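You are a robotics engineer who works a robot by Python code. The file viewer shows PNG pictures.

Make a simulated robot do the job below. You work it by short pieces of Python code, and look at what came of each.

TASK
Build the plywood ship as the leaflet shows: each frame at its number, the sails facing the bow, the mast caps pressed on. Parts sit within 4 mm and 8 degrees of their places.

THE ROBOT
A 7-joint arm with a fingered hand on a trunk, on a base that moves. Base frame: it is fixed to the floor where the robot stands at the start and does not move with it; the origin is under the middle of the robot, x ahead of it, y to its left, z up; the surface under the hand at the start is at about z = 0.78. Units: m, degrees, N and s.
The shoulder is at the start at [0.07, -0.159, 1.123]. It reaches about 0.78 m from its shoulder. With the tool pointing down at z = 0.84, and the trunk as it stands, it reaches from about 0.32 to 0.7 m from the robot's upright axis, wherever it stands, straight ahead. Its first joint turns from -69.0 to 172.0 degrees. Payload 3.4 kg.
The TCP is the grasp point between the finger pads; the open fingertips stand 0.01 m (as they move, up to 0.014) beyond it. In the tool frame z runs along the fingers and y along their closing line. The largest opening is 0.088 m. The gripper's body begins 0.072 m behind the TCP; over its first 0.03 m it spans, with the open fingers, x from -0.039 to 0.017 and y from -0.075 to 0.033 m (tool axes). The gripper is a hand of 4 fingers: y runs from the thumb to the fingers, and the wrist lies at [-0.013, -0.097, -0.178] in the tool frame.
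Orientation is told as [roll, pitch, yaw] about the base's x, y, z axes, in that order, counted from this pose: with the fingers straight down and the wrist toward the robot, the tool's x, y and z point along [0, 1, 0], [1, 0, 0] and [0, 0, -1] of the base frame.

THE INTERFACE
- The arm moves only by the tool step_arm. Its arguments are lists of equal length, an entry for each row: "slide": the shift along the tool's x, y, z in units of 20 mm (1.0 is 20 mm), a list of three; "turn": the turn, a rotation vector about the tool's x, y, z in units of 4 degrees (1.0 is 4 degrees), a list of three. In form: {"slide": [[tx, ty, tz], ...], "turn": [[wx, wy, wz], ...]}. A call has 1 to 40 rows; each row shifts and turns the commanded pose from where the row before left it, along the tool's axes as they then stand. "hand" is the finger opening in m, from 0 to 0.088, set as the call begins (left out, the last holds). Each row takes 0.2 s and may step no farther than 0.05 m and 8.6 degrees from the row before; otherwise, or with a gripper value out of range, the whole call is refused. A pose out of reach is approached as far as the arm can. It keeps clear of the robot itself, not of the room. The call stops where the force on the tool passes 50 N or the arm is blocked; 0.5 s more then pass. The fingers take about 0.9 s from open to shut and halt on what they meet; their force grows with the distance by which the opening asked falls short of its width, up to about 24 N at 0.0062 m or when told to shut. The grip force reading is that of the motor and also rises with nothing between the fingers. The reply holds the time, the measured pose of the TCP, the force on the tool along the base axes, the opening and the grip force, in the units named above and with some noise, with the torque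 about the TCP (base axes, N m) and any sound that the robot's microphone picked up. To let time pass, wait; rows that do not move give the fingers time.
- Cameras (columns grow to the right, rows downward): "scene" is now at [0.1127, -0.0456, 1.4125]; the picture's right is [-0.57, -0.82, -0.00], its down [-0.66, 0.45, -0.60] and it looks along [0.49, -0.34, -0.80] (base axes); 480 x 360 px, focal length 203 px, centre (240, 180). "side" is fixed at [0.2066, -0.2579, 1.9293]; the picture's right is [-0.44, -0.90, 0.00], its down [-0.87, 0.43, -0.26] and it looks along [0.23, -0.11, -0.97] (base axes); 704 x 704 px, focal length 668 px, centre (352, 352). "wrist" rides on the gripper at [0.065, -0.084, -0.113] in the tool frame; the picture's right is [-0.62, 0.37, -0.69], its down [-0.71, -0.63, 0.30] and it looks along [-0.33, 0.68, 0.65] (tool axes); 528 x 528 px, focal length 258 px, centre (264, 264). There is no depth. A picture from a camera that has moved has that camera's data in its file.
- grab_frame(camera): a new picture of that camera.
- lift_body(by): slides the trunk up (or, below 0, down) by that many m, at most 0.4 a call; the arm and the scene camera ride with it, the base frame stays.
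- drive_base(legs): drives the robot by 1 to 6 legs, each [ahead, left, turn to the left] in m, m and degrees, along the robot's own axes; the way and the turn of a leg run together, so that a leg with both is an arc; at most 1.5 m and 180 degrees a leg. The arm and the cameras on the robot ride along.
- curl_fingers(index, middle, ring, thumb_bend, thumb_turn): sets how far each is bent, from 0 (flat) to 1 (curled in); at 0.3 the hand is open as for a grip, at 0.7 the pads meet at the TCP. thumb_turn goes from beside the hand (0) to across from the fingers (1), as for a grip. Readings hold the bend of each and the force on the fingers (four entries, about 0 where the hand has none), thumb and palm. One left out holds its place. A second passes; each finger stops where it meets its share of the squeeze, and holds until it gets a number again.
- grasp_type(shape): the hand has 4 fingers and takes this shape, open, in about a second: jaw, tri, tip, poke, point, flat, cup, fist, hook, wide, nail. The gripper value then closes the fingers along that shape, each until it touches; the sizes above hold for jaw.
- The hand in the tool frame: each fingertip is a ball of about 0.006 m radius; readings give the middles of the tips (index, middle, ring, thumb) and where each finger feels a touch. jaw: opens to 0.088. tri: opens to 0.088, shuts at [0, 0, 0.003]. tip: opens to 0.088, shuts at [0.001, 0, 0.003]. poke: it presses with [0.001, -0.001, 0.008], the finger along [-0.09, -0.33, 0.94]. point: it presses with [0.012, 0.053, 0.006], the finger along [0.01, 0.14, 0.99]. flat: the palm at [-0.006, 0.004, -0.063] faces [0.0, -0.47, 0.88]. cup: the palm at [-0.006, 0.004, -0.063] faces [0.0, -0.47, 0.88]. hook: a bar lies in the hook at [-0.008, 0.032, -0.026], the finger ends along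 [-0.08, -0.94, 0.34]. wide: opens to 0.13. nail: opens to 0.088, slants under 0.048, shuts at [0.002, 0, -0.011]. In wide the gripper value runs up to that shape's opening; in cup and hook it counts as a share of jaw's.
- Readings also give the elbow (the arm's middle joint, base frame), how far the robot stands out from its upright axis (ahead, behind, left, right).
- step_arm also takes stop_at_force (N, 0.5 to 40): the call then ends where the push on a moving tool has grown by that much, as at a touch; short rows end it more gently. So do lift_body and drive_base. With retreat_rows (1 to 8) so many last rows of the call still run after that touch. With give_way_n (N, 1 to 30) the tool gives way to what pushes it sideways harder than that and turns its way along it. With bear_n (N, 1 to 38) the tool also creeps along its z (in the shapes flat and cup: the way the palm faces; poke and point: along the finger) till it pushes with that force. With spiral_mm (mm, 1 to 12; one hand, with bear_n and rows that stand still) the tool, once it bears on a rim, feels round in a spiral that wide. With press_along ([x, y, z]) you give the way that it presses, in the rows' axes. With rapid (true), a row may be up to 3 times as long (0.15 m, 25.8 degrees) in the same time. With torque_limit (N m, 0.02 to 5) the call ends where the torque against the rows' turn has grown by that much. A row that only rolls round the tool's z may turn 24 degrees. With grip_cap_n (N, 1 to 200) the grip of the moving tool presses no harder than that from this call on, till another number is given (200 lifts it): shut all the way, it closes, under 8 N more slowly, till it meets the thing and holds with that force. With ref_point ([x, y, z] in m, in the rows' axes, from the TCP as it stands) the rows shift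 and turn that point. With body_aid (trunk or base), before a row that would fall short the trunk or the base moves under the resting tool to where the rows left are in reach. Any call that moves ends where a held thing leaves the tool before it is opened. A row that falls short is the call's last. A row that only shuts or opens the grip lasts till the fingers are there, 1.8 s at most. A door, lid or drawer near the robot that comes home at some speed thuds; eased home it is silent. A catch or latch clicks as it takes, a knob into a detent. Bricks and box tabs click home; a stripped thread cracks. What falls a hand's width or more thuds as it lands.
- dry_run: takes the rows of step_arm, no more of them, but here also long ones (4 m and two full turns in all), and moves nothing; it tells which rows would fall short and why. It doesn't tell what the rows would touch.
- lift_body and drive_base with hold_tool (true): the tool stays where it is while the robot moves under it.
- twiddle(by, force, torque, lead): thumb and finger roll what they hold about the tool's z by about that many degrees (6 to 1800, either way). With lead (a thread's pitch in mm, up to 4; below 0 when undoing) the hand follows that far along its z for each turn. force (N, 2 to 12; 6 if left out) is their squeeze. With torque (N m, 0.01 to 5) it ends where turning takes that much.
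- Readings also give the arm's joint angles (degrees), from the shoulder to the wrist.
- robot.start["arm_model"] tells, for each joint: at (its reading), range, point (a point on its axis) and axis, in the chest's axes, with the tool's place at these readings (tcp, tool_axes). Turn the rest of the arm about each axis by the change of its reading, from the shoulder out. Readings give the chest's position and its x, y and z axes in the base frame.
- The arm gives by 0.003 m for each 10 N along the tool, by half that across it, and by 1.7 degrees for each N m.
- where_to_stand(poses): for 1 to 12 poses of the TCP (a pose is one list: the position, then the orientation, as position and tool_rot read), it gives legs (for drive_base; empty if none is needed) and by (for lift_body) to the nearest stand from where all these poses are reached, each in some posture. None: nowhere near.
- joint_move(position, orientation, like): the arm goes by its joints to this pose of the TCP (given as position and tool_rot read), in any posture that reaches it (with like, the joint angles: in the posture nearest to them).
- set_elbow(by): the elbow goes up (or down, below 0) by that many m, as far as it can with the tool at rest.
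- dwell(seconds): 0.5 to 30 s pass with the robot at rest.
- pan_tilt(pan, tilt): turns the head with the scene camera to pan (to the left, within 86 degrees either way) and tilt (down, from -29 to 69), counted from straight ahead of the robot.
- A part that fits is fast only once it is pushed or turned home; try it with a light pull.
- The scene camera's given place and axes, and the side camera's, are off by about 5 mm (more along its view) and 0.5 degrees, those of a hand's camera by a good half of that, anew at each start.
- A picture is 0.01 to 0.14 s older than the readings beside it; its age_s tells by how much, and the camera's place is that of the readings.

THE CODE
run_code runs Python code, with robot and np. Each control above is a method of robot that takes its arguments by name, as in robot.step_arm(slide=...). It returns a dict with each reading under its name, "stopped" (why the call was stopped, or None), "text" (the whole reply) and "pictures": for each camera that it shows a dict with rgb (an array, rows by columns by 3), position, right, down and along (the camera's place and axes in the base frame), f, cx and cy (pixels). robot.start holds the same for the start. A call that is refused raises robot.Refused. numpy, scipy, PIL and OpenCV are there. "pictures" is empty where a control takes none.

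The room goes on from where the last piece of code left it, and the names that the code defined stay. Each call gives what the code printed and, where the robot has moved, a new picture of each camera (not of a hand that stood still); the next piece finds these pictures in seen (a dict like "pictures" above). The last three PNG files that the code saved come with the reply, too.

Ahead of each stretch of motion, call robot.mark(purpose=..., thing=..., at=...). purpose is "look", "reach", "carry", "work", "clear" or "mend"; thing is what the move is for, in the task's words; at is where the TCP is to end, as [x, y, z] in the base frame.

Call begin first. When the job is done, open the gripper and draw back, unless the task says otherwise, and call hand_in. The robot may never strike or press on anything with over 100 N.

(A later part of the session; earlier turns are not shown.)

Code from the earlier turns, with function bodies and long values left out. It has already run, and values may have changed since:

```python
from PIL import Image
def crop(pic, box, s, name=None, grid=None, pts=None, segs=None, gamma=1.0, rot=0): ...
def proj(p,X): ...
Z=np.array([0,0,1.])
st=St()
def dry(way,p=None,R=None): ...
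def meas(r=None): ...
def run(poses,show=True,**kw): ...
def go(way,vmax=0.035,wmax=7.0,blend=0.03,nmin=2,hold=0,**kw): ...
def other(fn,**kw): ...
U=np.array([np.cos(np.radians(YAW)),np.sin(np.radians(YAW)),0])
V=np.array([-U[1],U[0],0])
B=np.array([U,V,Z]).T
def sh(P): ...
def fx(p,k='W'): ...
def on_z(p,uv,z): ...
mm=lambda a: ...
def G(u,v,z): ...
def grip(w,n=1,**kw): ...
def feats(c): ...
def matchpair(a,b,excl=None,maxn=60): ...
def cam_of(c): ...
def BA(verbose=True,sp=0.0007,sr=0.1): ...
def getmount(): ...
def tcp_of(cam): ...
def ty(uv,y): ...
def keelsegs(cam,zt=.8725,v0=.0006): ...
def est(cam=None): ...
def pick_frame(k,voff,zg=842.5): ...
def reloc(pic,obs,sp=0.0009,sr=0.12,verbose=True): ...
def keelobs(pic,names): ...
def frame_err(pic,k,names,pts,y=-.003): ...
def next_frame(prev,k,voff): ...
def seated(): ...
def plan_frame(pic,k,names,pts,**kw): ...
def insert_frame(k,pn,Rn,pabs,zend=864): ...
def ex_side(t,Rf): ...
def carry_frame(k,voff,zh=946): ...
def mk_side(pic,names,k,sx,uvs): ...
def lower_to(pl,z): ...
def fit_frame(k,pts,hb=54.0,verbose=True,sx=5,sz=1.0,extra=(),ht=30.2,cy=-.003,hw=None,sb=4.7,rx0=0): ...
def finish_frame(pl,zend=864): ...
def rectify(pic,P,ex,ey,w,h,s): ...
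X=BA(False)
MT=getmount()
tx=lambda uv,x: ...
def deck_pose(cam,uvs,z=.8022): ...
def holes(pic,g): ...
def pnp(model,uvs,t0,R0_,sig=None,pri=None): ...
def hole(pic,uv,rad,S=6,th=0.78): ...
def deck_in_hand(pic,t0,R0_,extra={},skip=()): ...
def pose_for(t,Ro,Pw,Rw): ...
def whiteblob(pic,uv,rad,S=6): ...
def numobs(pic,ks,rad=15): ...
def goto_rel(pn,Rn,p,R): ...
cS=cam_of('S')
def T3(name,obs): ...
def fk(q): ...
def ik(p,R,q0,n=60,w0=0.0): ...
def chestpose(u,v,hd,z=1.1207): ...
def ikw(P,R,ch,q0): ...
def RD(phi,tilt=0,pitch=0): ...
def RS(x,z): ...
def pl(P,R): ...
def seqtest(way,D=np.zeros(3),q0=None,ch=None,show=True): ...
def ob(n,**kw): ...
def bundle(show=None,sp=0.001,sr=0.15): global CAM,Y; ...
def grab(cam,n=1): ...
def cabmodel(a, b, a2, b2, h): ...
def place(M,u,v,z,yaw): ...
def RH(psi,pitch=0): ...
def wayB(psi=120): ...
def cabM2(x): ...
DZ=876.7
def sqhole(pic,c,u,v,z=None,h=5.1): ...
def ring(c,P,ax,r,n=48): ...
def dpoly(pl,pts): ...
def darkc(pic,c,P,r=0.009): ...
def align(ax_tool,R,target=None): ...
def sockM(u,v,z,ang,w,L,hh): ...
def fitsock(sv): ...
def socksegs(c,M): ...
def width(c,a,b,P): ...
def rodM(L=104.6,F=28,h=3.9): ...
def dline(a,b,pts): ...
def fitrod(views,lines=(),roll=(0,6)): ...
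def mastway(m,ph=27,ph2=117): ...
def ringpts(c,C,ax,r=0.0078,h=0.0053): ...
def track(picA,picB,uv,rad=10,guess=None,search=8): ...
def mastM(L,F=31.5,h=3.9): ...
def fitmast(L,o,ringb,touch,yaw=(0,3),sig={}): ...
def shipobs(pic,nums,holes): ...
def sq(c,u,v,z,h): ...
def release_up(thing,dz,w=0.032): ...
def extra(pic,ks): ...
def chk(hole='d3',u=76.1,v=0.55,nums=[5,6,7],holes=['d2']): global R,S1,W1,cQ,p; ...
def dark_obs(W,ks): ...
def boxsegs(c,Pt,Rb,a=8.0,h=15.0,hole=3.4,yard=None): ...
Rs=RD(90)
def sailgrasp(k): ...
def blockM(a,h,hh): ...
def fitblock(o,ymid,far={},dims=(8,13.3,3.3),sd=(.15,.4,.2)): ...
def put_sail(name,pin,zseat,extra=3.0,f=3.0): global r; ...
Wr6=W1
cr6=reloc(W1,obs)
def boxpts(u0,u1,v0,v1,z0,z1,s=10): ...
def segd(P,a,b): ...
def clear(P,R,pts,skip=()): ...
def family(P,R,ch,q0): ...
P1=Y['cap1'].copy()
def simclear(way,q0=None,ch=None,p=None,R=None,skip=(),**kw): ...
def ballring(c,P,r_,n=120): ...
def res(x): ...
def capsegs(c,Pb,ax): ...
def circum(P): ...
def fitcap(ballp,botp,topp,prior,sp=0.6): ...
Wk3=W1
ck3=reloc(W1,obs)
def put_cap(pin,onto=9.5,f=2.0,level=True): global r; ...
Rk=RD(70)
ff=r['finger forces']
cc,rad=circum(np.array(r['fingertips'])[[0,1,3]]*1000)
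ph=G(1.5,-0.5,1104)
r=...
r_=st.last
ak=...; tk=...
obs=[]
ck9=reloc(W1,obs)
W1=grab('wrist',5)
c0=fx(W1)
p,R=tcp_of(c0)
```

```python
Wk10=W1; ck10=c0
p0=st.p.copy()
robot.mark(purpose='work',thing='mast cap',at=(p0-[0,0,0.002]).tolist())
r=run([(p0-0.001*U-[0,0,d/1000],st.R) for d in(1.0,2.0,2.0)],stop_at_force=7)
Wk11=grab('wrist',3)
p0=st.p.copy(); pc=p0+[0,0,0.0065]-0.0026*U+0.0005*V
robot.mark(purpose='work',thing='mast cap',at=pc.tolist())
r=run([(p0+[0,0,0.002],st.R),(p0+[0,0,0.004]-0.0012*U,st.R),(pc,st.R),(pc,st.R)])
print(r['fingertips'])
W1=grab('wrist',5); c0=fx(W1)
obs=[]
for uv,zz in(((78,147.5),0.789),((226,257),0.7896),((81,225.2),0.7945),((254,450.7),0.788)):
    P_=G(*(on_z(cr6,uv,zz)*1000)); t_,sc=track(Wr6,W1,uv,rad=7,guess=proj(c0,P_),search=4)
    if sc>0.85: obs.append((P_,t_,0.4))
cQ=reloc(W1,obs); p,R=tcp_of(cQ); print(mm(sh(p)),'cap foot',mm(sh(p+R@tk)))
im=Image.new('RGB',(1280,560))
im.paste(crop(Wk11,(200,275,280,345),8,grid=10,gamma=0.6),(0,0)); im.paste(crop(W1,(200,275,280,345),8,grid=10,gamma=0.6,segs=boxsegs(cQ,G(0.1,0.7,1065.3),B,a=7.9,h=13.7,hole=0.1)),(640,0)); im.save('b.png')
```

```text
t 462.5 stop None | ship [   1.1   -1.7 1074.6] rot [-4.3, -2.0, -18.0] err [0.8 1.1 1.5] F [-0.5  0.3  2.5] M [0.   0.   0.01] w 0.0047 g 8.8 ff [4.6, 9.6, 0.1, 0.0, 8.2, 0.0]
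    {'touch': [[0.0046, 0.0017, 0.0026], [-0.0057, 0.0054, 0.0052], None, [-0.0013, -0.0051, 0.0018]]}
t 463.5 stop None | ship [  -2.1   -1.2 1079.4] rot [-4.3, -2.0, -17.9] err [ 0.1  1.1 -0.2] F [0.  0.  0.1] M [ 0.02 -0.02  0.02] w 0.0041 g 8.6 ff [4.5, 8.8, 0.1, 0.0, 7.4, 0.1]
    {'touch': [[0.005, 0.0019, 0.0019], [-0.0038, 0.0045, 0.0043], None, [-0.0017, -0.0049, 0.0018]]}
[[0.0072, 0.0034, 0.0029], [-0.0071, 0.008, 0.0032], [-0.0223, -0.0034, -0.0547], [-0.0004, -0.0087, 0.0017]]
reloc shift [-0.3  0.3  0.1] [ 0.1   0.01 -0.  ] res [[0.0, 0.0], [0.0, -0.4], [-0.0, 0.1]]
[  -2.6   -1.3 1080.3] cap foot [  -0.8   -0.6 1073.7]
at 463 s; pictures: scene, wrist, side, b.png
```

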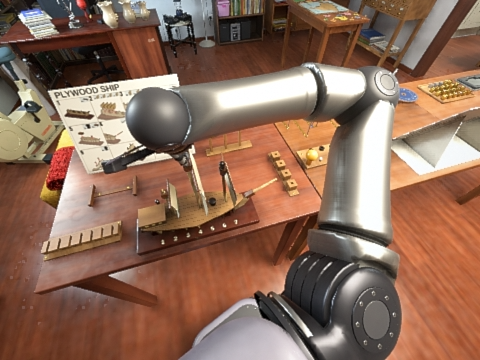

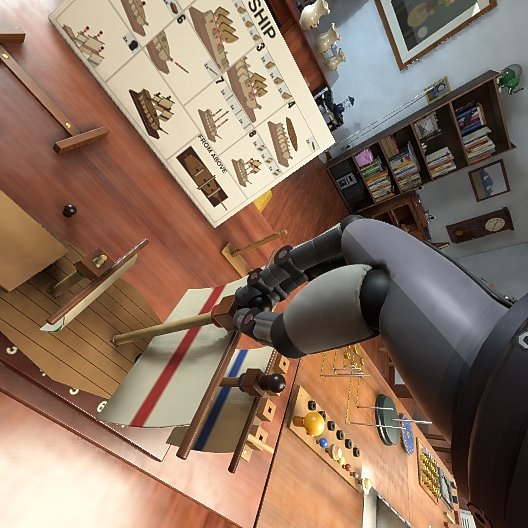

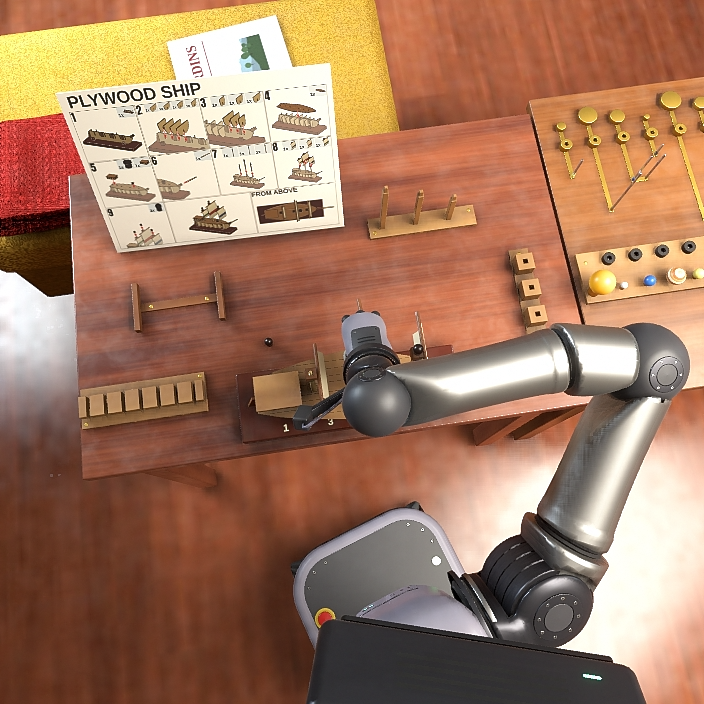

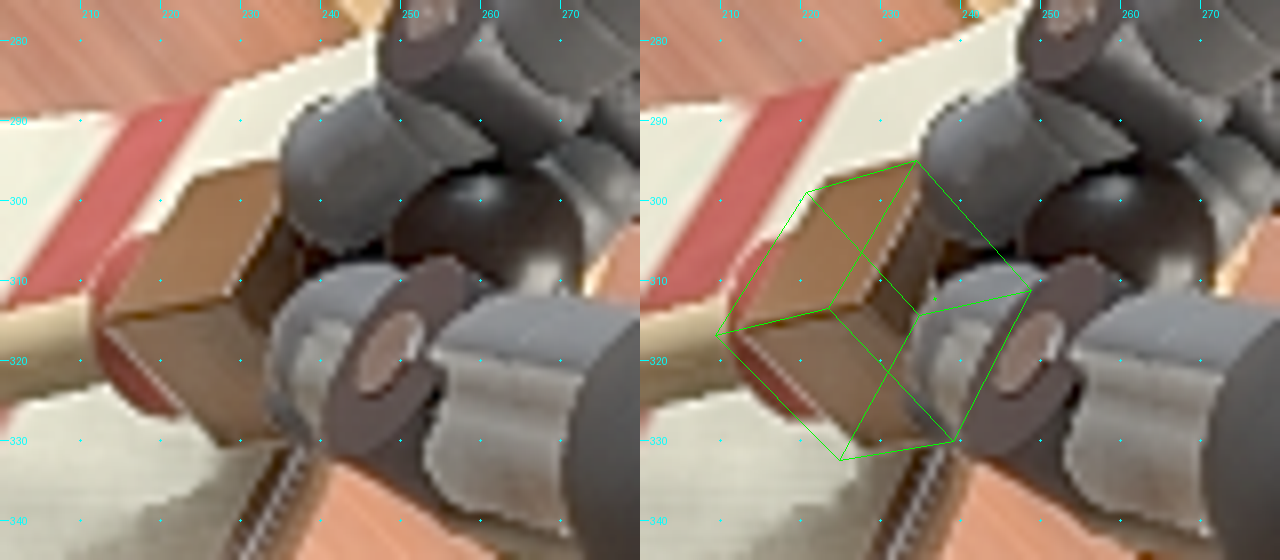

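```python
p0=st.p.copy(); lat=0.0006*U+0.001*V
robot.mark(purpose='work',thing='mast cap',at=(p0+lat-[0,0,0.005]).tolist())
r=run([(p0+lat*min(1,d/3)-[0,0,d/1000],st.R) for d in(1.5,3,4.5,5.6,6.2)])
r=release_up('mast cap',0.046,w=0.026)
W1=grab('wrist',5); c0=fx(W1); obs=[]
for uv,zz in(((78,147.5),0.789),((226,257),0.7896),((81,225.2),0.7945),((254,450.7),0.788)):
    P_=G(*(on_z(cr6,uv,zz)*1000)); t_,sc=track(Wr6,W1,uv,rad=7,guess=proj(c0,P_),search=4)
    if sc>0.8: obs.append((P_,t_,0.4))
obs.append((X['d2'],proj(c0,X['d2']),5))
cQ=reloc(W1,obs); p,R=tcp_of(cQ); print(mm(sh(p)))
Wk12,ck12=W1,cQ
q=proj(cQ,G(0.1,0.7,1070)).astype(int)
crop(W1,(q[0]-35,q[1]-30,q[0]+35,q[1]+35),14,'b.png',grid=5,gamma=0.6,segs=capsegs(cQ,G(0.1,0.7,1068.3),Z)+boxsegs(cQ,G(0.1,0.7,1065.3),B,a=7.9,h=13.7,hole=0.1))
print('leg',[mm(on_z(cS,uv,0.0)) for uv in((216,486),(213,472),(478,444),(522,438))])
print('edge',[mm(on_z(cS,uv,0.7817)) for uv in((84,477),(340,440),(598,402))])
print('base front',[mm(on_z(cS,uv,0.3)) for uv in((410,503),(300,565),(462,572))])
S1=grab('side',2); crop(S1,(60,400,560,704),2.2,'a.png',grid=50)
```

```text
t 464.5 stop None | ship [  -2.3   -0.4 1075.6] rot [-4.2, -2.1, -17.9] err [-0.6  0.9  2.2] F [0.1 0.1 2.5] M [-0.03 -0.02  0.02] w 0.004 g 8.7 ff [4.6, 9.2, 0.0, 0.1, 7.0, 0.0]
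    {'touch': [[0.0037, 0.0025, 0.0026], [-0.0044, 0.005, 0.0049], None, [-0.0012, -0.0052, 0.0018]]}
t 467.0 stop None | ship [  -1.8    0.9 1120.4] rot [-4.2, -1.8, -17.9] err [-0.2  2.2  1. ] F [-0.1  0.5  0.9] M [-0.04 -0.02 -0.02] w 0.0283 g 0.1 ff [0.1, 0.1, 0.0, 0.1, 0.0, 0.0]
reloc shift [ 0.1 -0.5 -0.7] [-0.06 -0.07 -0.05] res [[0.0, 0.2], [0.0, -0.2], [-0.1, 0.2], [-0.1, -0.0], [0.9, -1.0]]
[  -1.9    1.6 1120.9]
leg [array([-412.3,  -52.2,    0. ]), array([-417.1,  -11.9,    0. ]), array([345.1, -42. ,   0. ]), array([474. , -43.2,   0. ])]
edge [array([-483. ,  -73.9,  781.7]), array([-45.8, -74.2, 781.7]), array([407.4, -73.2, 781.7])]
base front [array([  97.8, -184.3,  300. ]), array([-178.5, -286.4,  300. ]), array([ 191.2, -355.6,  300. ])]
at 467 s; pictures: scene, wrist, side, b.png, a.png
```

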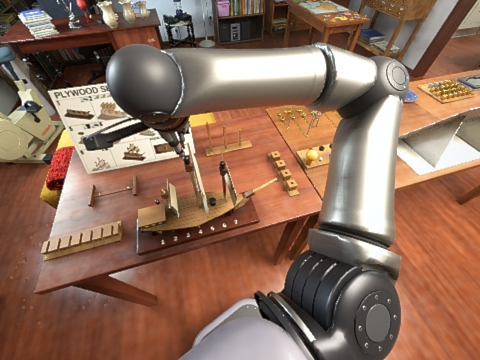

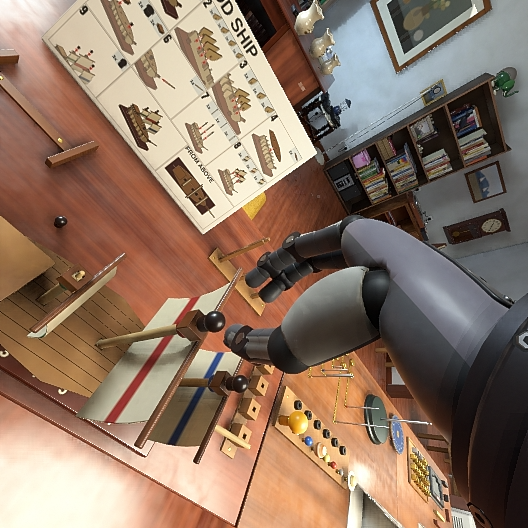

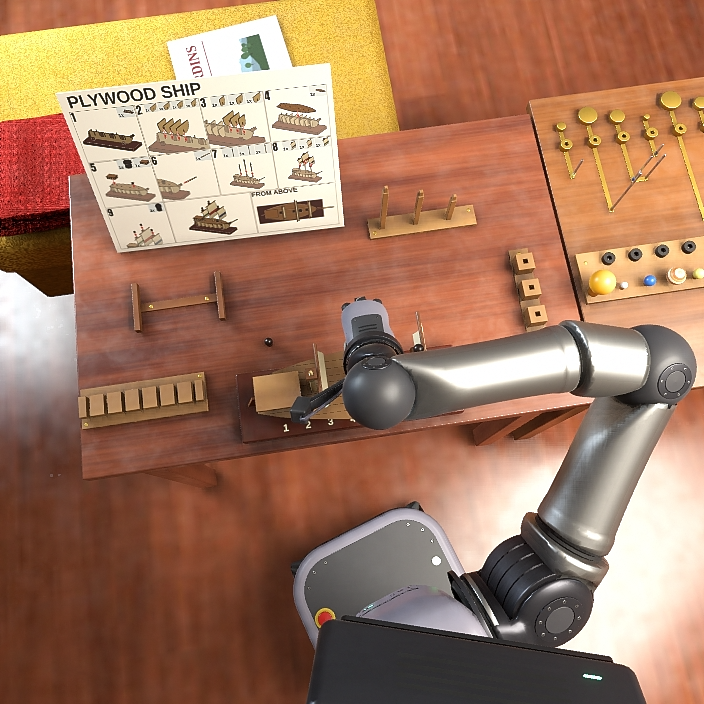

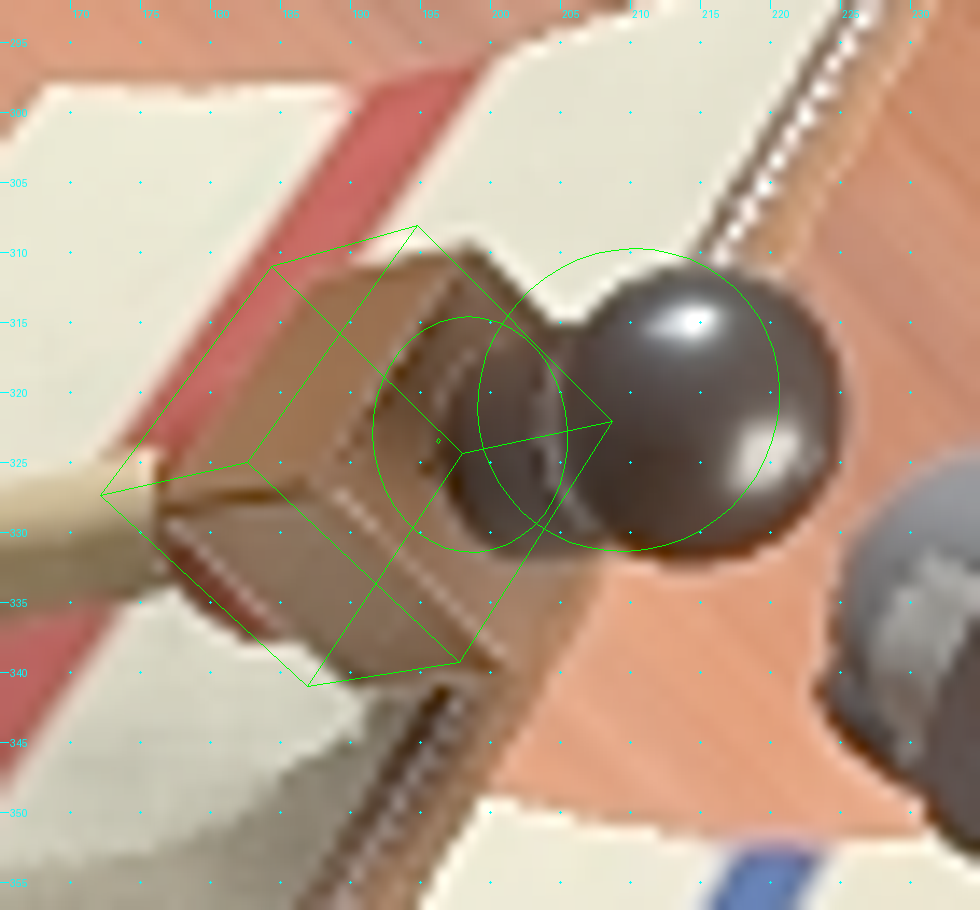

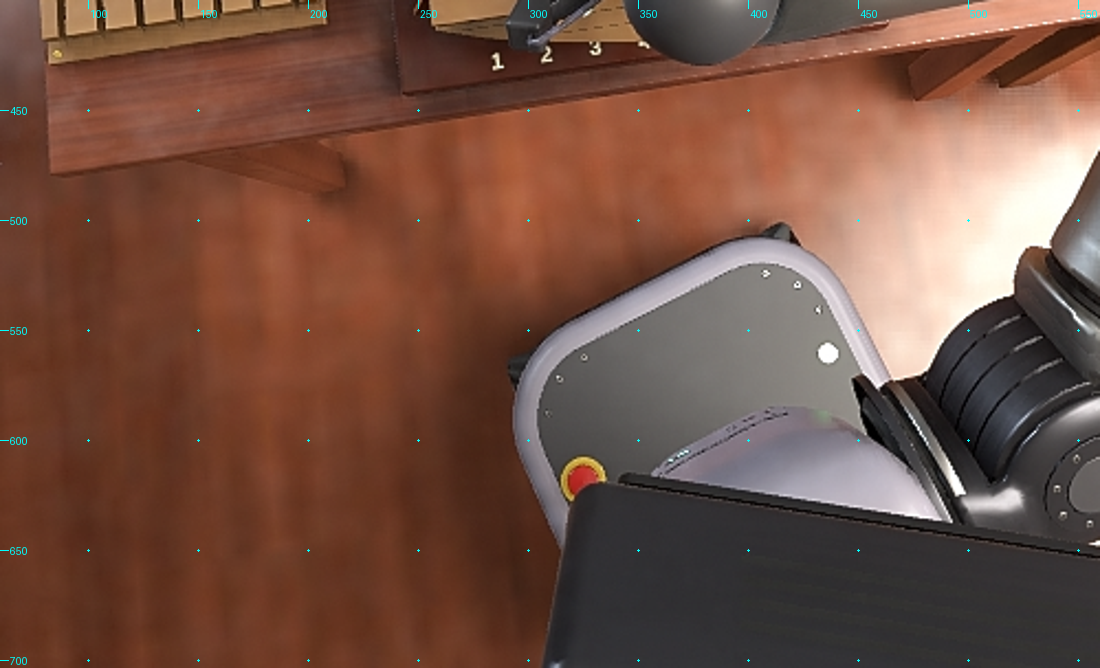

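```python
print('red ball',mm(on_z(ck12,(214.4,321.4),1.0813)),mm(on_z(ck12,(214.4,321.4),1.0823)))
q=proj(ck12,G(77,0.5,1042)).astype(int)
crop(Wk12,(q[0]-35,q[1]-25,q[0]+25,q[1]+25),16,'b.png',grid=5,gamma=0.6,segs=capsegs(ck12,G(76.1,0.55,1029),Z))
q=proj(ck12,X['d2']).astype(int)
crop(Wk12,(q[0]-15,q[1]-15,q[0]+15,q[1]+15),20,'a.png',segs=[sq(ck12,0.1,0.7,DZ,5.1)])
ch0=(np.array(st.last['chest position']),np.array(st.last['chest axes']).T)
print(st.last['joint angles'],mm(sh(np.array(st.last['elbow']))))
for D in([0.06,0.27,0],[0.08,0.25,0],[0.08,0.3,0],[0.1,0.33,0]):
    D=np.array(D); ch=(ch0[0]+D,ch0[1]); print(D,mm(sh(st.p+D)))
    for phi in(10,0):
        Rk=RD(phi)
        way=[(G(-175,110,1000),RD(phi+25)),(G(-148,114,900),Rk),(P1,Rk)]
        q=simclear(way,ch=ch,p=st.p+D,skip=('hull',))
        for ph2 in(phi,):
            q2=simclear([(G(-146,112,960),Rk),(G(-100,30,1035),RD(ph2+40)),(G(-76,0,1032),RD(ph2+50)),(G(-76,0,996),RD(ph2+50))],q0=q,ch=ch,p=P1,R=Rk,skip=('hull','sailg'))
```

```text
red ball [   3.4    2.6 1081.3] [   2.8    2.  1082.3]
[127.5, 49.5, 87.1, 123.8, 85.1, 101.7, -94.3] [ 284.9 -107.3 1242.5]
[0.06 0.27 0.  ] [-277.   -27.2 1119.4]
worst (13, 'upper', 'sailr', [-147.0, 114.0, 792.0]) end q [ 88.  42.  64.  82.  69.  92. -37.] 0.1 elbow [ -35.  -80. 1100.]
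worst (13, 'upper', 'sailr', [-147.0, 114.0, 799.0]) end q [123.  91.  70. 137.  61. 100. -92.] 0.1 elbow [ 134. -239. 1123.]
worst (19, 'fore', 'sailg', [-147.0, 114.0, 792.0]) end q [ 87.  39.  65.  76.  74.  95. -32.] 0.1 elbow [ -48.  -77. 1097.]
worst (21, 'upper', 'sailr', [-147.0, 114.0, 799.0]) end q [122.  87.  69. 136.  63. 106. -81.] 0.1 elbow [ 126. -222. 1134.]
[0.08 0.25 0.  ] [-264.1   -2.  1119.4]
worst (4, 'upper', 'sailr', [-147.0, 114.0, 792.0]) end q [ 89.  43.  64.  88.  69.  94. -32.] 0.1 elbow [ -20.  -56. 1103.]
worst (6, 'upper', 'sailr', [-147.0, 114.0, 799.0]) end q [123.  92.  71. 143.  63. 103. -87.] 0.1 elbow [ 148. -214. 1123.]
worst (7, 'upper', 'sailr', [-147.0, 114.0, 799.0]) end q [ 88.  40.  64.  83.  75.  96. -26.] 0.1 elbow [ -30.  -53. 1101.]
worst (7, 'upper', 'sailr', [-147.0, 114.0, 799.0]) end q [123.  87.  70. 141.  65. 109. -76.] 0.1 elbow [ 139. -196. 1135.]
[0.08 0.3  0.  ] [-311.7  -17.4 1119.4]
worst (19, 'upper', 'sailr', [-147.0, 114.0, 799.0]) end q [ 89.  49.  63.  87.  66.  91. -38.] 0.1 elbow [ -40.  -83. 1104.]
worst (19, 'upper', 'sailr', [-147.0, 114.0, 799.0]) end q [ 124.  101.   71.  139.   60.  100. -100.] 0.1 elbow [ 111. -264. 1099.]
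worst (23, 'fore', 'sailg', [-147.0, 114.0, 792.0]) end q [ 88.  46.  64.  82.  72.  94. -32.] 0.1 elbow [ -52.  -78. 1102.]
worst (22, 'fing', 'sailr', [-76.0, 0.0, 1003.0]) end q [124.  96.  70. 137.  60. 106. -89.] 0.1 elbow [ 106. -247. 1110.]
[0.1  0.33 0.  ] [-346.4   -7.6 1119.4]
worst (25, 'fore', 'sailg', [-147.0, 114.0, 792.0]) end q [ 90.  55.  62.  92.  64.  90. -39.] 0.1 elbow [ -46.  -88. 1107.]
worst (24, 'fing', 'sailr', [-76.0, 0.0, 1003.0]) end q [ 125.  109.   73.  139.   58.   99. -109.] 0.1 elbow [  80. -288. 1076.]
worst (28, 'fore', 'sailg', [-147.0, 114.0, 792.0]) end q [ 90.  52.  63.  86.  70.  93. -33.] 0.1 elbow [ -58.  -81. 1105.]
worst (22, 'fing', 'sailr', [-76.0, 0.0, 1003.0]) end q [125. 105.  72. 138.  58. 105. -98.] 0.1 elbow [  79. -271. 1087.]
at 467 s; pictures: b.png, a.png
```

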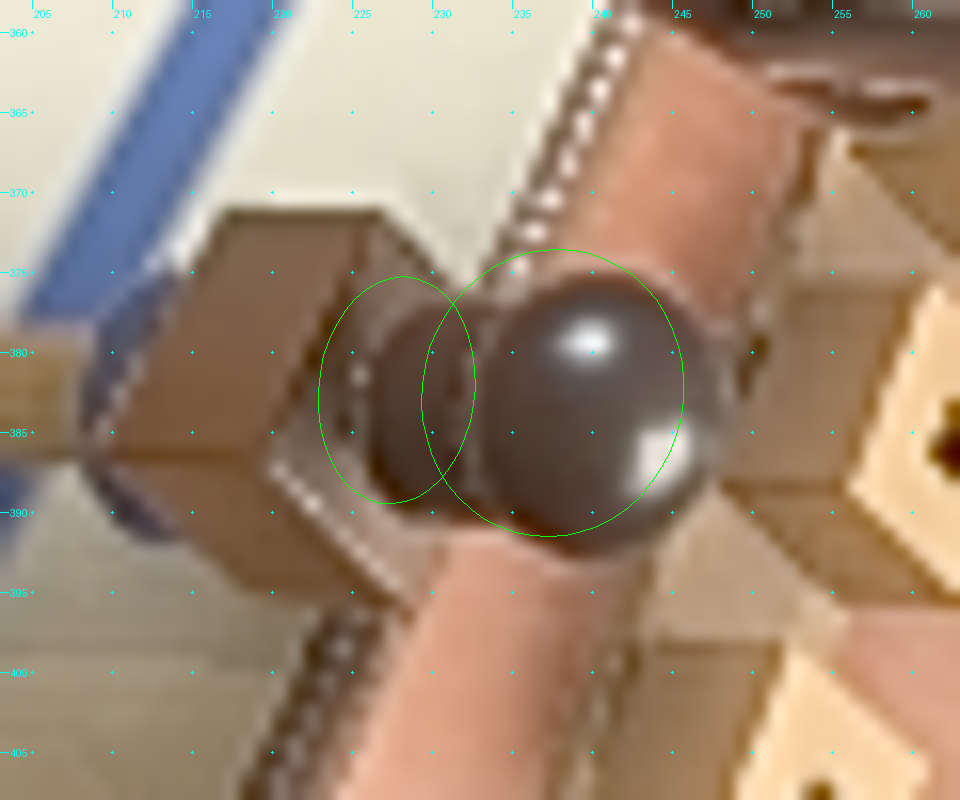

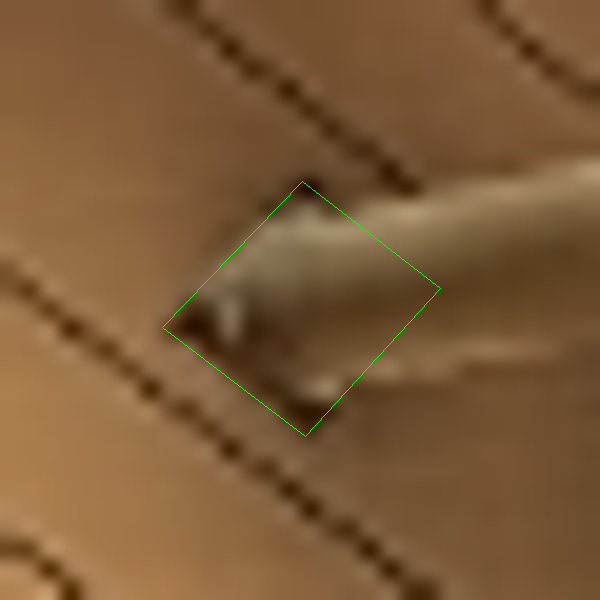

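```python
for r_,p_,R_ in st.log:
    if r_['t'] in(430.5,436.1,452.0,458.8) or abs(r_['t']-430.5)<.06 or abs(r_['t']-452)<.06: print(r_['t'],r_['joint angles'],mm(sh(np.array(r_['elbow']))))
for D in([0.06,0.33,0],[0.06,0.38,0],[0.09,0.38,0],[0.03,0.33,0]):
    D=np.array(D); ch=(ch0[0]+D,ch0[1]); print(D,mm(sh(st.p+D)))
    for phi in(10,0):
        Rk=RD(phi)
        way=[(G(-175,110,1000),RD(phi+25)),(G(-148,114,900),Rk),(P1,Rk)]
        q=simclear(way,ch=ch,p=st.p+D,skip=('hull',))
        q2=simclear([(G(-146,112,960),Rk),(G(-100,30,1035),RD(phi+15)),(G(-76,0,1032),RD(phi+20)),(G(-76,0,996),RD(phi+20))],q0=q,ch=ch,p=P1+[0,0,0.06],R=Rk,skip=('hull','sailg'))
```

```text
430.5 [108.0, 120.2, 45.1, 130.5, 34.7, 46.6, -129.9] [ 426.6 -346.8 1062.2]
436.1 [114.8, 73.2, 94.1, 137.4, 78.4, 97.9, -101.2] [ 368.9 -148.9 1164. ]
452.0 [78.8, 58.9, 76.1, 55.2, 67.2, 39.6, -127.0] [ 315.8  -95.1 1081.2]
458.8 [120.6, 53.6, 92.0, 126.6, 83.2, 100.4, -92.8] [ 299.9 -102.5 1219.7]
[0.06 0.33 0.  ] [-334.1  -45.6 1119.4]
worst (30, 'wrist', 'cabin', [-147.0, 114.0, 799.0]) end q [ 88.  48.  64.  79.  66.  88. -44.] 0.1 elbow [ -64. -110. 1101.]
worst (20, 'fing', 'sailr', [-76.0, 0.0, 1003.0]) end q [124.  88.  67. 126.  62. 112. -73.] 0.1 elbow [  71. -244. 1131.]
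worst (37, 'fore', 'sailg', [-147.0, 114.0, 792.0]) end q [ 87.  45.  65.  73.  71.  91. -39.] 0.1 elbow [ -78. -104. 1097.]
worst (20, 'fing', 'sailr', [-76.0, 0.0, 1003.0]) end q [143.  82.  45. 123.  67. 113. -62.] 0.1 elbow [  63. -232. 1154.]
[0.06 0.38 0.  ] [-381.7  -61.  1119.4]
worst (30, 'wrist', 'cabin', [-147.0, 114.0, 799.0]) end q [ 88.  52.  64.  75.  65.  84. -51.] 0.1 elbow [ -94. -134. 1100.]
worst (20, 'fing', 'sailr', [-76.0, 0.0, 1003.0]) end q [122.  93.  69. 120.  57. 108. -84.] 0.1 elbow [  32. -279. 1117.]
worst (37, 'thumb', 'deckrack', [-147.0, 114.0, 792.0]) end q [ 87.  49.  65.  69.  70.  88. -46.] 0.1 elbow [-109. -127. 1096.]
worst (20, 'fing', 'sailr', [-76.0, 0.0, 1003.0]) end q [129.  89.  61. 118.  59. 113. -74.] 0.1 elbow [  26. -265. 1127.]
[0.09 0.38 0.  ] [-390.9  -32.5 1119.4]
worst (30, 'wrist', 'cabin', [-147.0, 114.0, 799.0]) end q [ 90.  58.  62.  85.  63.  86. -47.] 0.1 elbow [ -80. -120. 1106.]
worst (20, 'fing', 'sailr', [-76.0, 0.0, 1003.0]) end q [124. 100.  70. 126.  56. 111. -86.] 0.1 elbow [  31. -276. 1101.]
worst (37, 'thumb', 'deckrack', [-147.0, 114.0, 792.0]) end q [ 89.  55.  63.  79.  68.  89. -42.] 0.1 elbow [ -92. -112. 1103.]
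worst (20, 'fing', 'sailr', [-76.0, 0.0, 1003.0]) end q [124.  96.  68. 124.  58. 115. -75.] 3.9 elbow [  27. -260. 1110.]
[0.03 0.33 0.  ] [-324.9  -74.2 1119.4]
worst (30, 'wrist', 'cabin', [-147.0, 114.0, 799.0]) end q [ 86.  42.  66.  68.  67.  87. -49.] 0.1 elbow [ -81. -129. 1094.]
worst (20, 'fing', 'sailr', [-76.0, 0.0, 1003.0]) end q [120.  82.  69. 119.  62. 109. -73.] 0.1 elbow [  68. -250. 1144.]
worst (37, 'thumb', 'deckrack', [-147.0, 114.0, 792.0]) end q [ 85.  39.  67.  61.  72.  90. -45.] 0.1 elbow [ -98. -124. 1089.]
worst (20, 'fing', 'sailr', [-76.0, 0.0, 1003.0]) end q [124.  78.  63. 116.  66. 112. -63.] 0.1 elbow [  58. -238. 1156.]
at 467 s; pictures: none, as the robot has not moved
```

```python
robot.mark(purpose='reach',thing='mast cap',at=P1.tolist())
r=other('drive_base',legs=[[0.05,0.33,0]])
print(r['robot x, y, heading'],r['stopped'])
W1=grab('wrist',4); c0=fx(W1); Wd1=W1
crop(W1,(0,0,528,528),2,'a.png',grid=50,pts=[proj(c0,Y[k]) for k in('gpin','rpin','bpin','cap1')]+[proj(c0,X[k]) for k in('d1','d2','d3')])
Rk=RD(10)
way=[(G(-175,110,1000),RD(35)),(G(-148,114,900),Rk),(P1+[0,0,0.033],Rk)]
q=simclear(way+[(P1,Rk)],skip=('hull',))
q2=simclear([(G(-146,112,960),Rk),(G(-100,40,1040),RD(55)),(G(-76,0,1036),RD(70)),(G(-76,0,996),RD(70))],q0=q,p=P1+[0,0,0.06],R=Rk,skip=('hull','sailg'))
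d=dry(way+[(P1,Rk),(G(-146,112,960),Rk),(G(-100,40,1040),RD(55)),(G(-76,0,1036),RD(70)),(G(-76,0,996),RD(70))])
```

```text
t 469.6 stop None | ship [-331.2  -53.6 1120.1] rot [-4.2, -1.9, -17.8] err [-329.6  -52.3    0.7] F [ 1.2 -0.7 -0.2] M [-0.02 -0.01 -0.01] w 0.0283 g 0.1 ff [0.0, 0.0, 0.0, 0.0, 0.0, 0.0]
[0.0314, 0.0726, 0.3] None
worst (30, 'wrist', 'cabin', [-147.0, 114.0, 799.0]) end q [ 86.  47.  67.  76.  65.  89. -46.] 0.1 elbow [ -67. -117. 1094.]
worst (27, 'fing', 'sailr', [-76.0, -0.0, 1003.0]) end q [ 121.  101.   74.  130.   61.   89. -116.] 0.1 elbow [  93. -306. 1098.]
would fall short: row 4 (row 4: the arm is stretched; short by 0.034 m and 0.0 degrees; another posture of the arm reaches the last pose; with body_aid the robot looks for a place from which the rows are in reach)
fingertips at the last pose, as now bent (base frame): [[0.497, 0.025, 0.994], [0.489, 0.014, 0.994], [0.46, 0.018, 1.044], [0.462, 0.042, 0.995]]
at 470 s; pictures: scene, wrist, side, a.png
```

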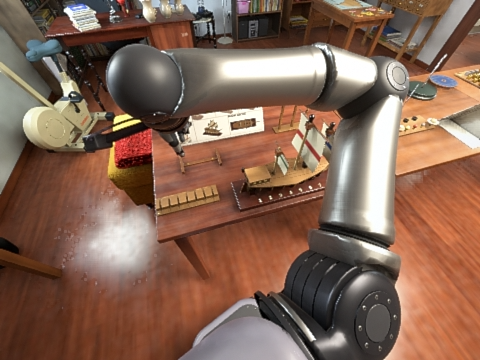

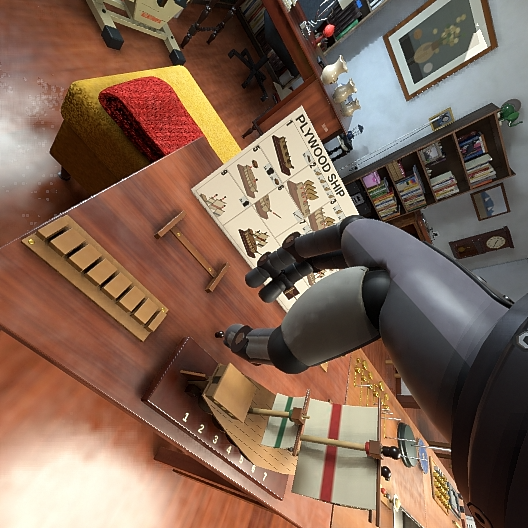

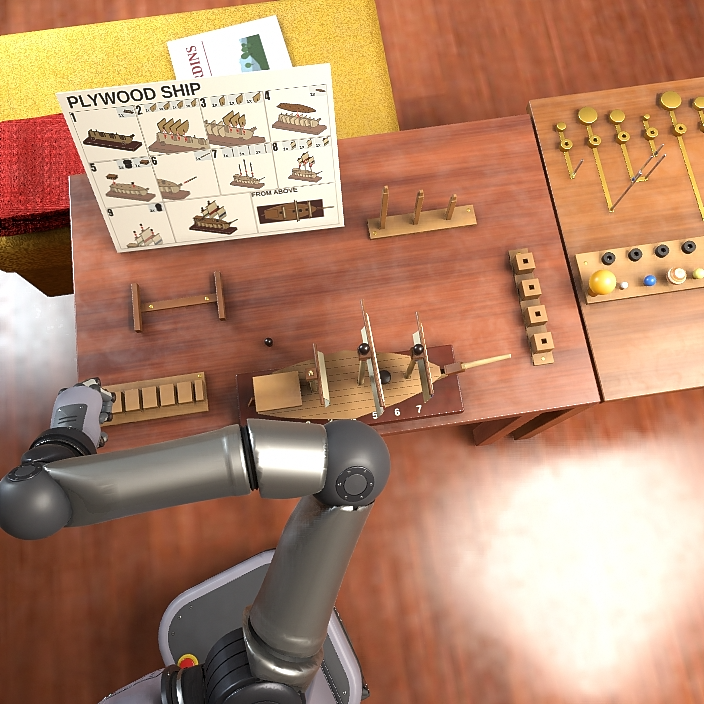

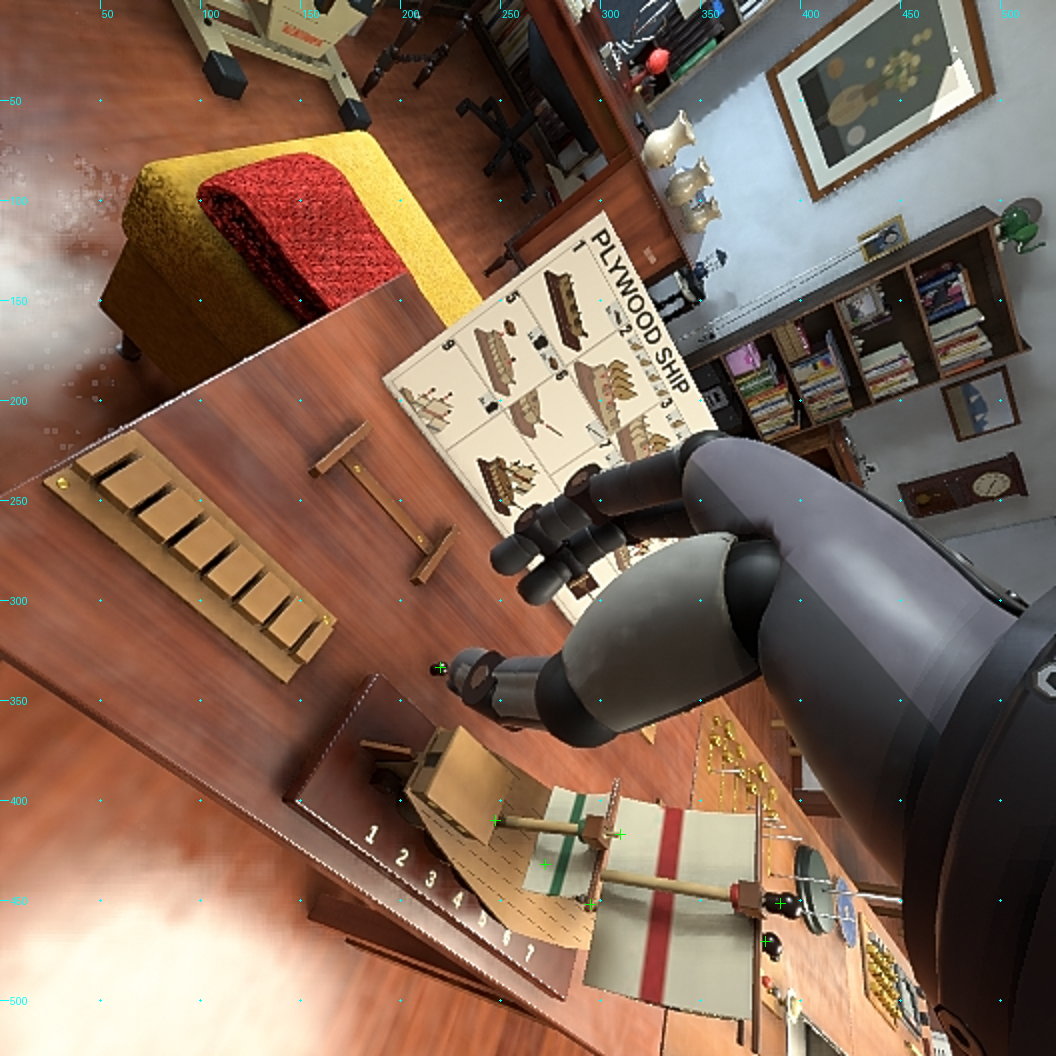

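```python
st.p,st.R=meas(st.last); print(mm(sh(st.p)))
cd1=reloc(Wd1,shipobs(Wd1,[1,2,3,7],[]),sp=0.003,sr=0.3); p,R=tcp_of(cd1); print(mm(sh(p)))
way=[(G(-175,110,1000),RD(35)),(G(-148,114,900),Rk),(P1+[0,0,0.033],Rk)]
q=simclear(way+[(P1,Rk)],skip=('hull',))
q2=simclear([(G(-146,112,960),Rk),(G(-100,40,1040),RD(55)),(G(-76,0,1036),RD(70)),(G(-76,0,996),RD(70))],q0=q,p=P1+[0,0,0.06],R=Rk,skip=('hull','sailg'))
d=dry(way+[(P1,Rk),(G(-146,112,960),Rk),(G(-100,40,1040),RD(55)),(G(-76,0,1036),RD(70)),(G(-76,0,996),RD(70))])
q=proj(cd1,G(0.1,0.7,1070)).astype(int)
crop(Wd1,(q[0]-30,q[1]-20,q[0]+25,q[1]+35),18,'b.png',grid=5,gamma=0.7,segs=capsegs(cd1,G(0.1,0.7,1068.3),Z)+capsegs(cd1,G(76.1,0.55,1029),Z))
S1=grab('side',5); crop(S1,(295,325,440,400),8,'a.png',grid=10,segs=[ballring(cS,G(0.1,0.7,1081.3),.00726),ballring(cS,G(76.1,0.55,1042),.00726)])
```

```text
[-331.2  -53.6 1120.1]
reloc shift [-0.4  0.4  0.3] [0.01 0.04 0.  ] res [[-0.1, 0.1], [0.0, -0.1], [0.1, -0.1], [0.0, 0.1]]
[-330.4  -52.8 1120.3]
worst (30, 'wrist', 'cabin', [-147.0, 114.0, 799.0]) end q [ 88.  46.  65.  76.  67.  88. -46.] 0.1 elbow [ -68. -116. 1098.]
worst (27, 'fing', 'sailr', [-76.0, -0.0, 1003.0]) end q [ 124.  101.   71.  130.   61.   89. -116.] 0.1 elbow [  93. -305. 1096.]
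every row is in reach
fingertips at the last pose, as now bent (base frame): [[0.446, -0.305, 0.993], [0.437, -0.316, 0.993], [0.409, -0.312, 1.043], [0.41, -0.287, 0.994]]
at 470 s; pictures: scene, wrist, side, b.png, a.png
```

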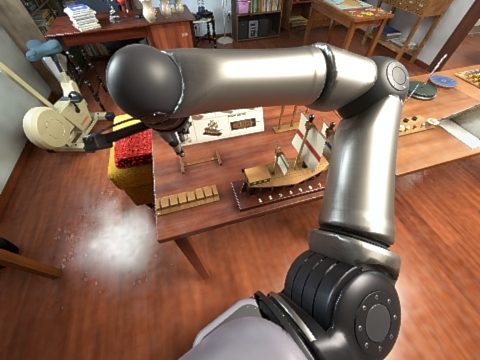

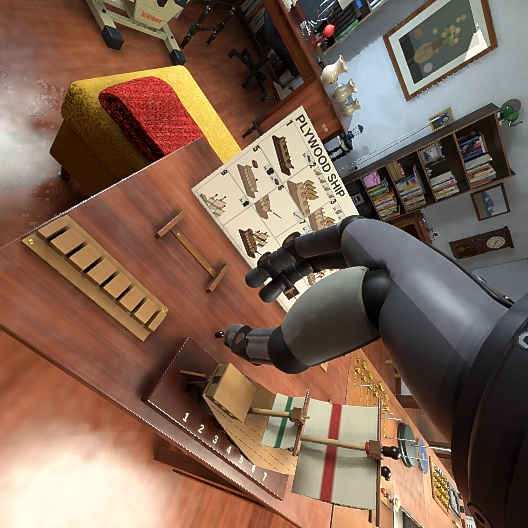

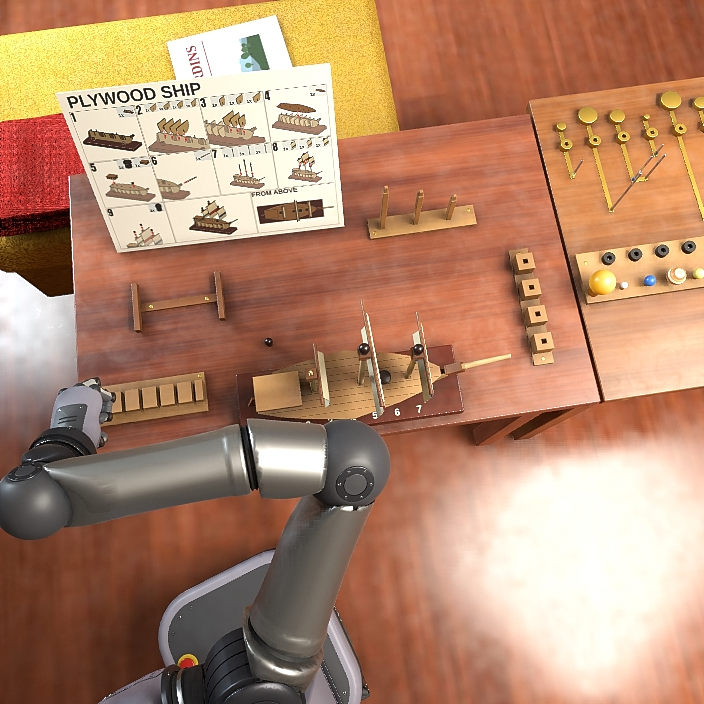

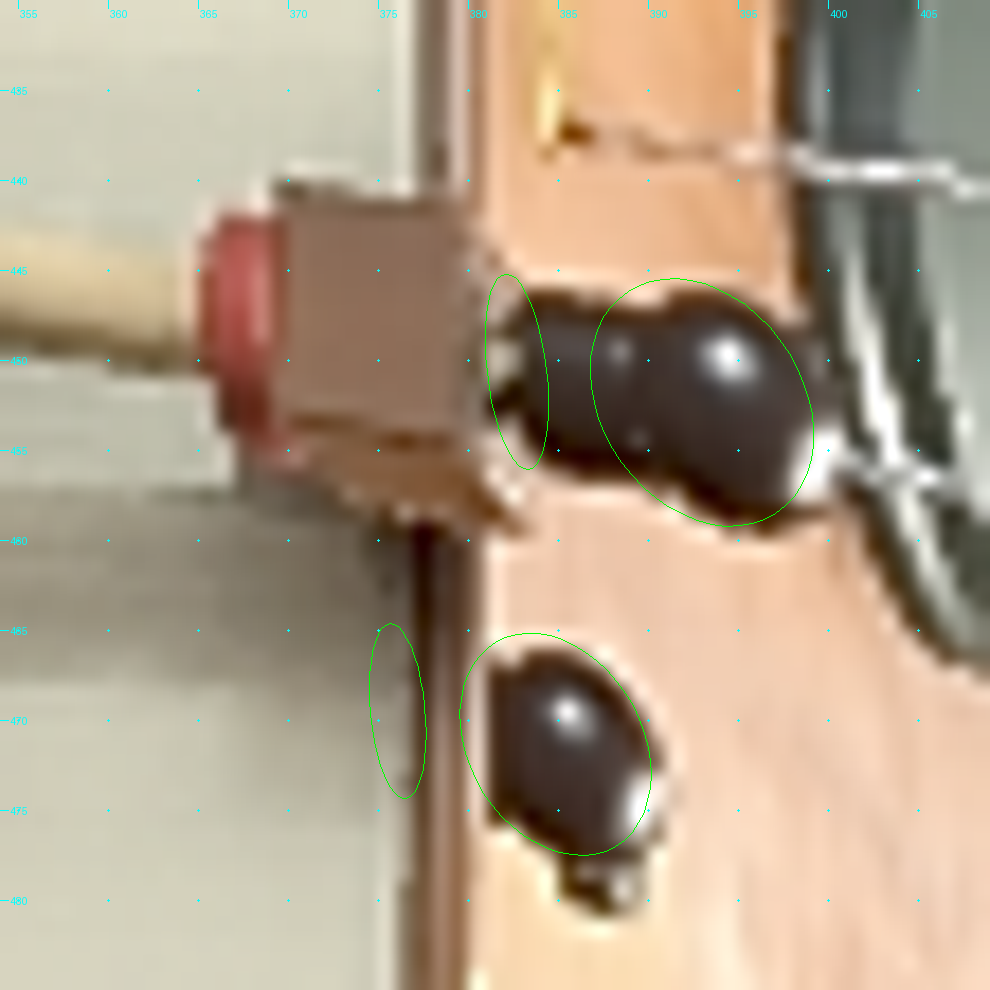

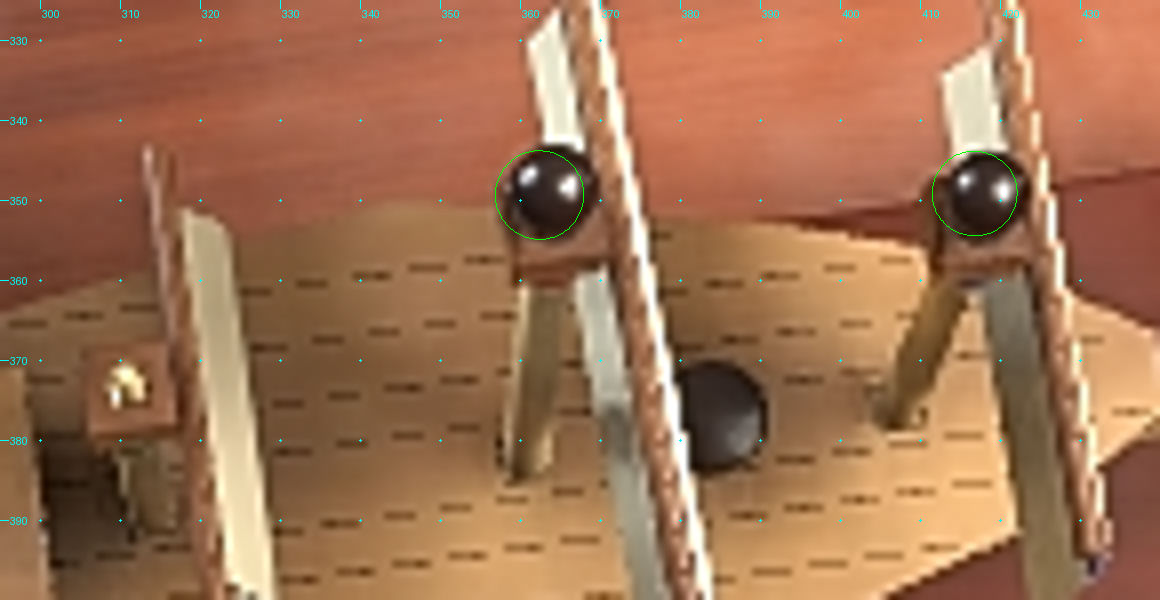

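```python
robot.mark(purpose='reach',thing='mast cap',at=P1.tolist())
r=go(way,blend=[0.06,0.04],hold=1,stop_at_force=None) if False else go(way,blend=[0.06,0.04],hold=1)
print(r['joint angles'],mm(sh(np.array(r['elbow']))))
W1=grab('wrist',5); c0=fx(W1)
crop(W1,(0,0,528,528),2,'a.png',grid=50,pts=[proj(c0,Y[k]) for k in('cap1','gpin')])
q=proj(c0,Y['cap1']).astype(int)
crop(W1,(q[0]-30,q[1]-22,q[0]+20,q[1]+22),20,'b.png',grid=5,pts=[proj(c0,Y['cap1'])],gamma=0.6)
```

```text
t 474.0 stop None | ship [-146.4  114.6  826.3] rot [-0.1, 0.2, -97.7] err [0.3 0.4 1.3] F [0.3 0.1 0.3] M [0.02 0.02 0.  ] w 0.0283 g 0.0 ff [0.0, 0.0, 0.1, 0.0, 0.1, 0.1]
[94.7, 47.4, 60.8, 79.4, 69.9, 89.9, -46.4] [ -62.9 -116.9 1122.2]
at 474 s; pictures: scene, wrist, side, a.png, b.png
```

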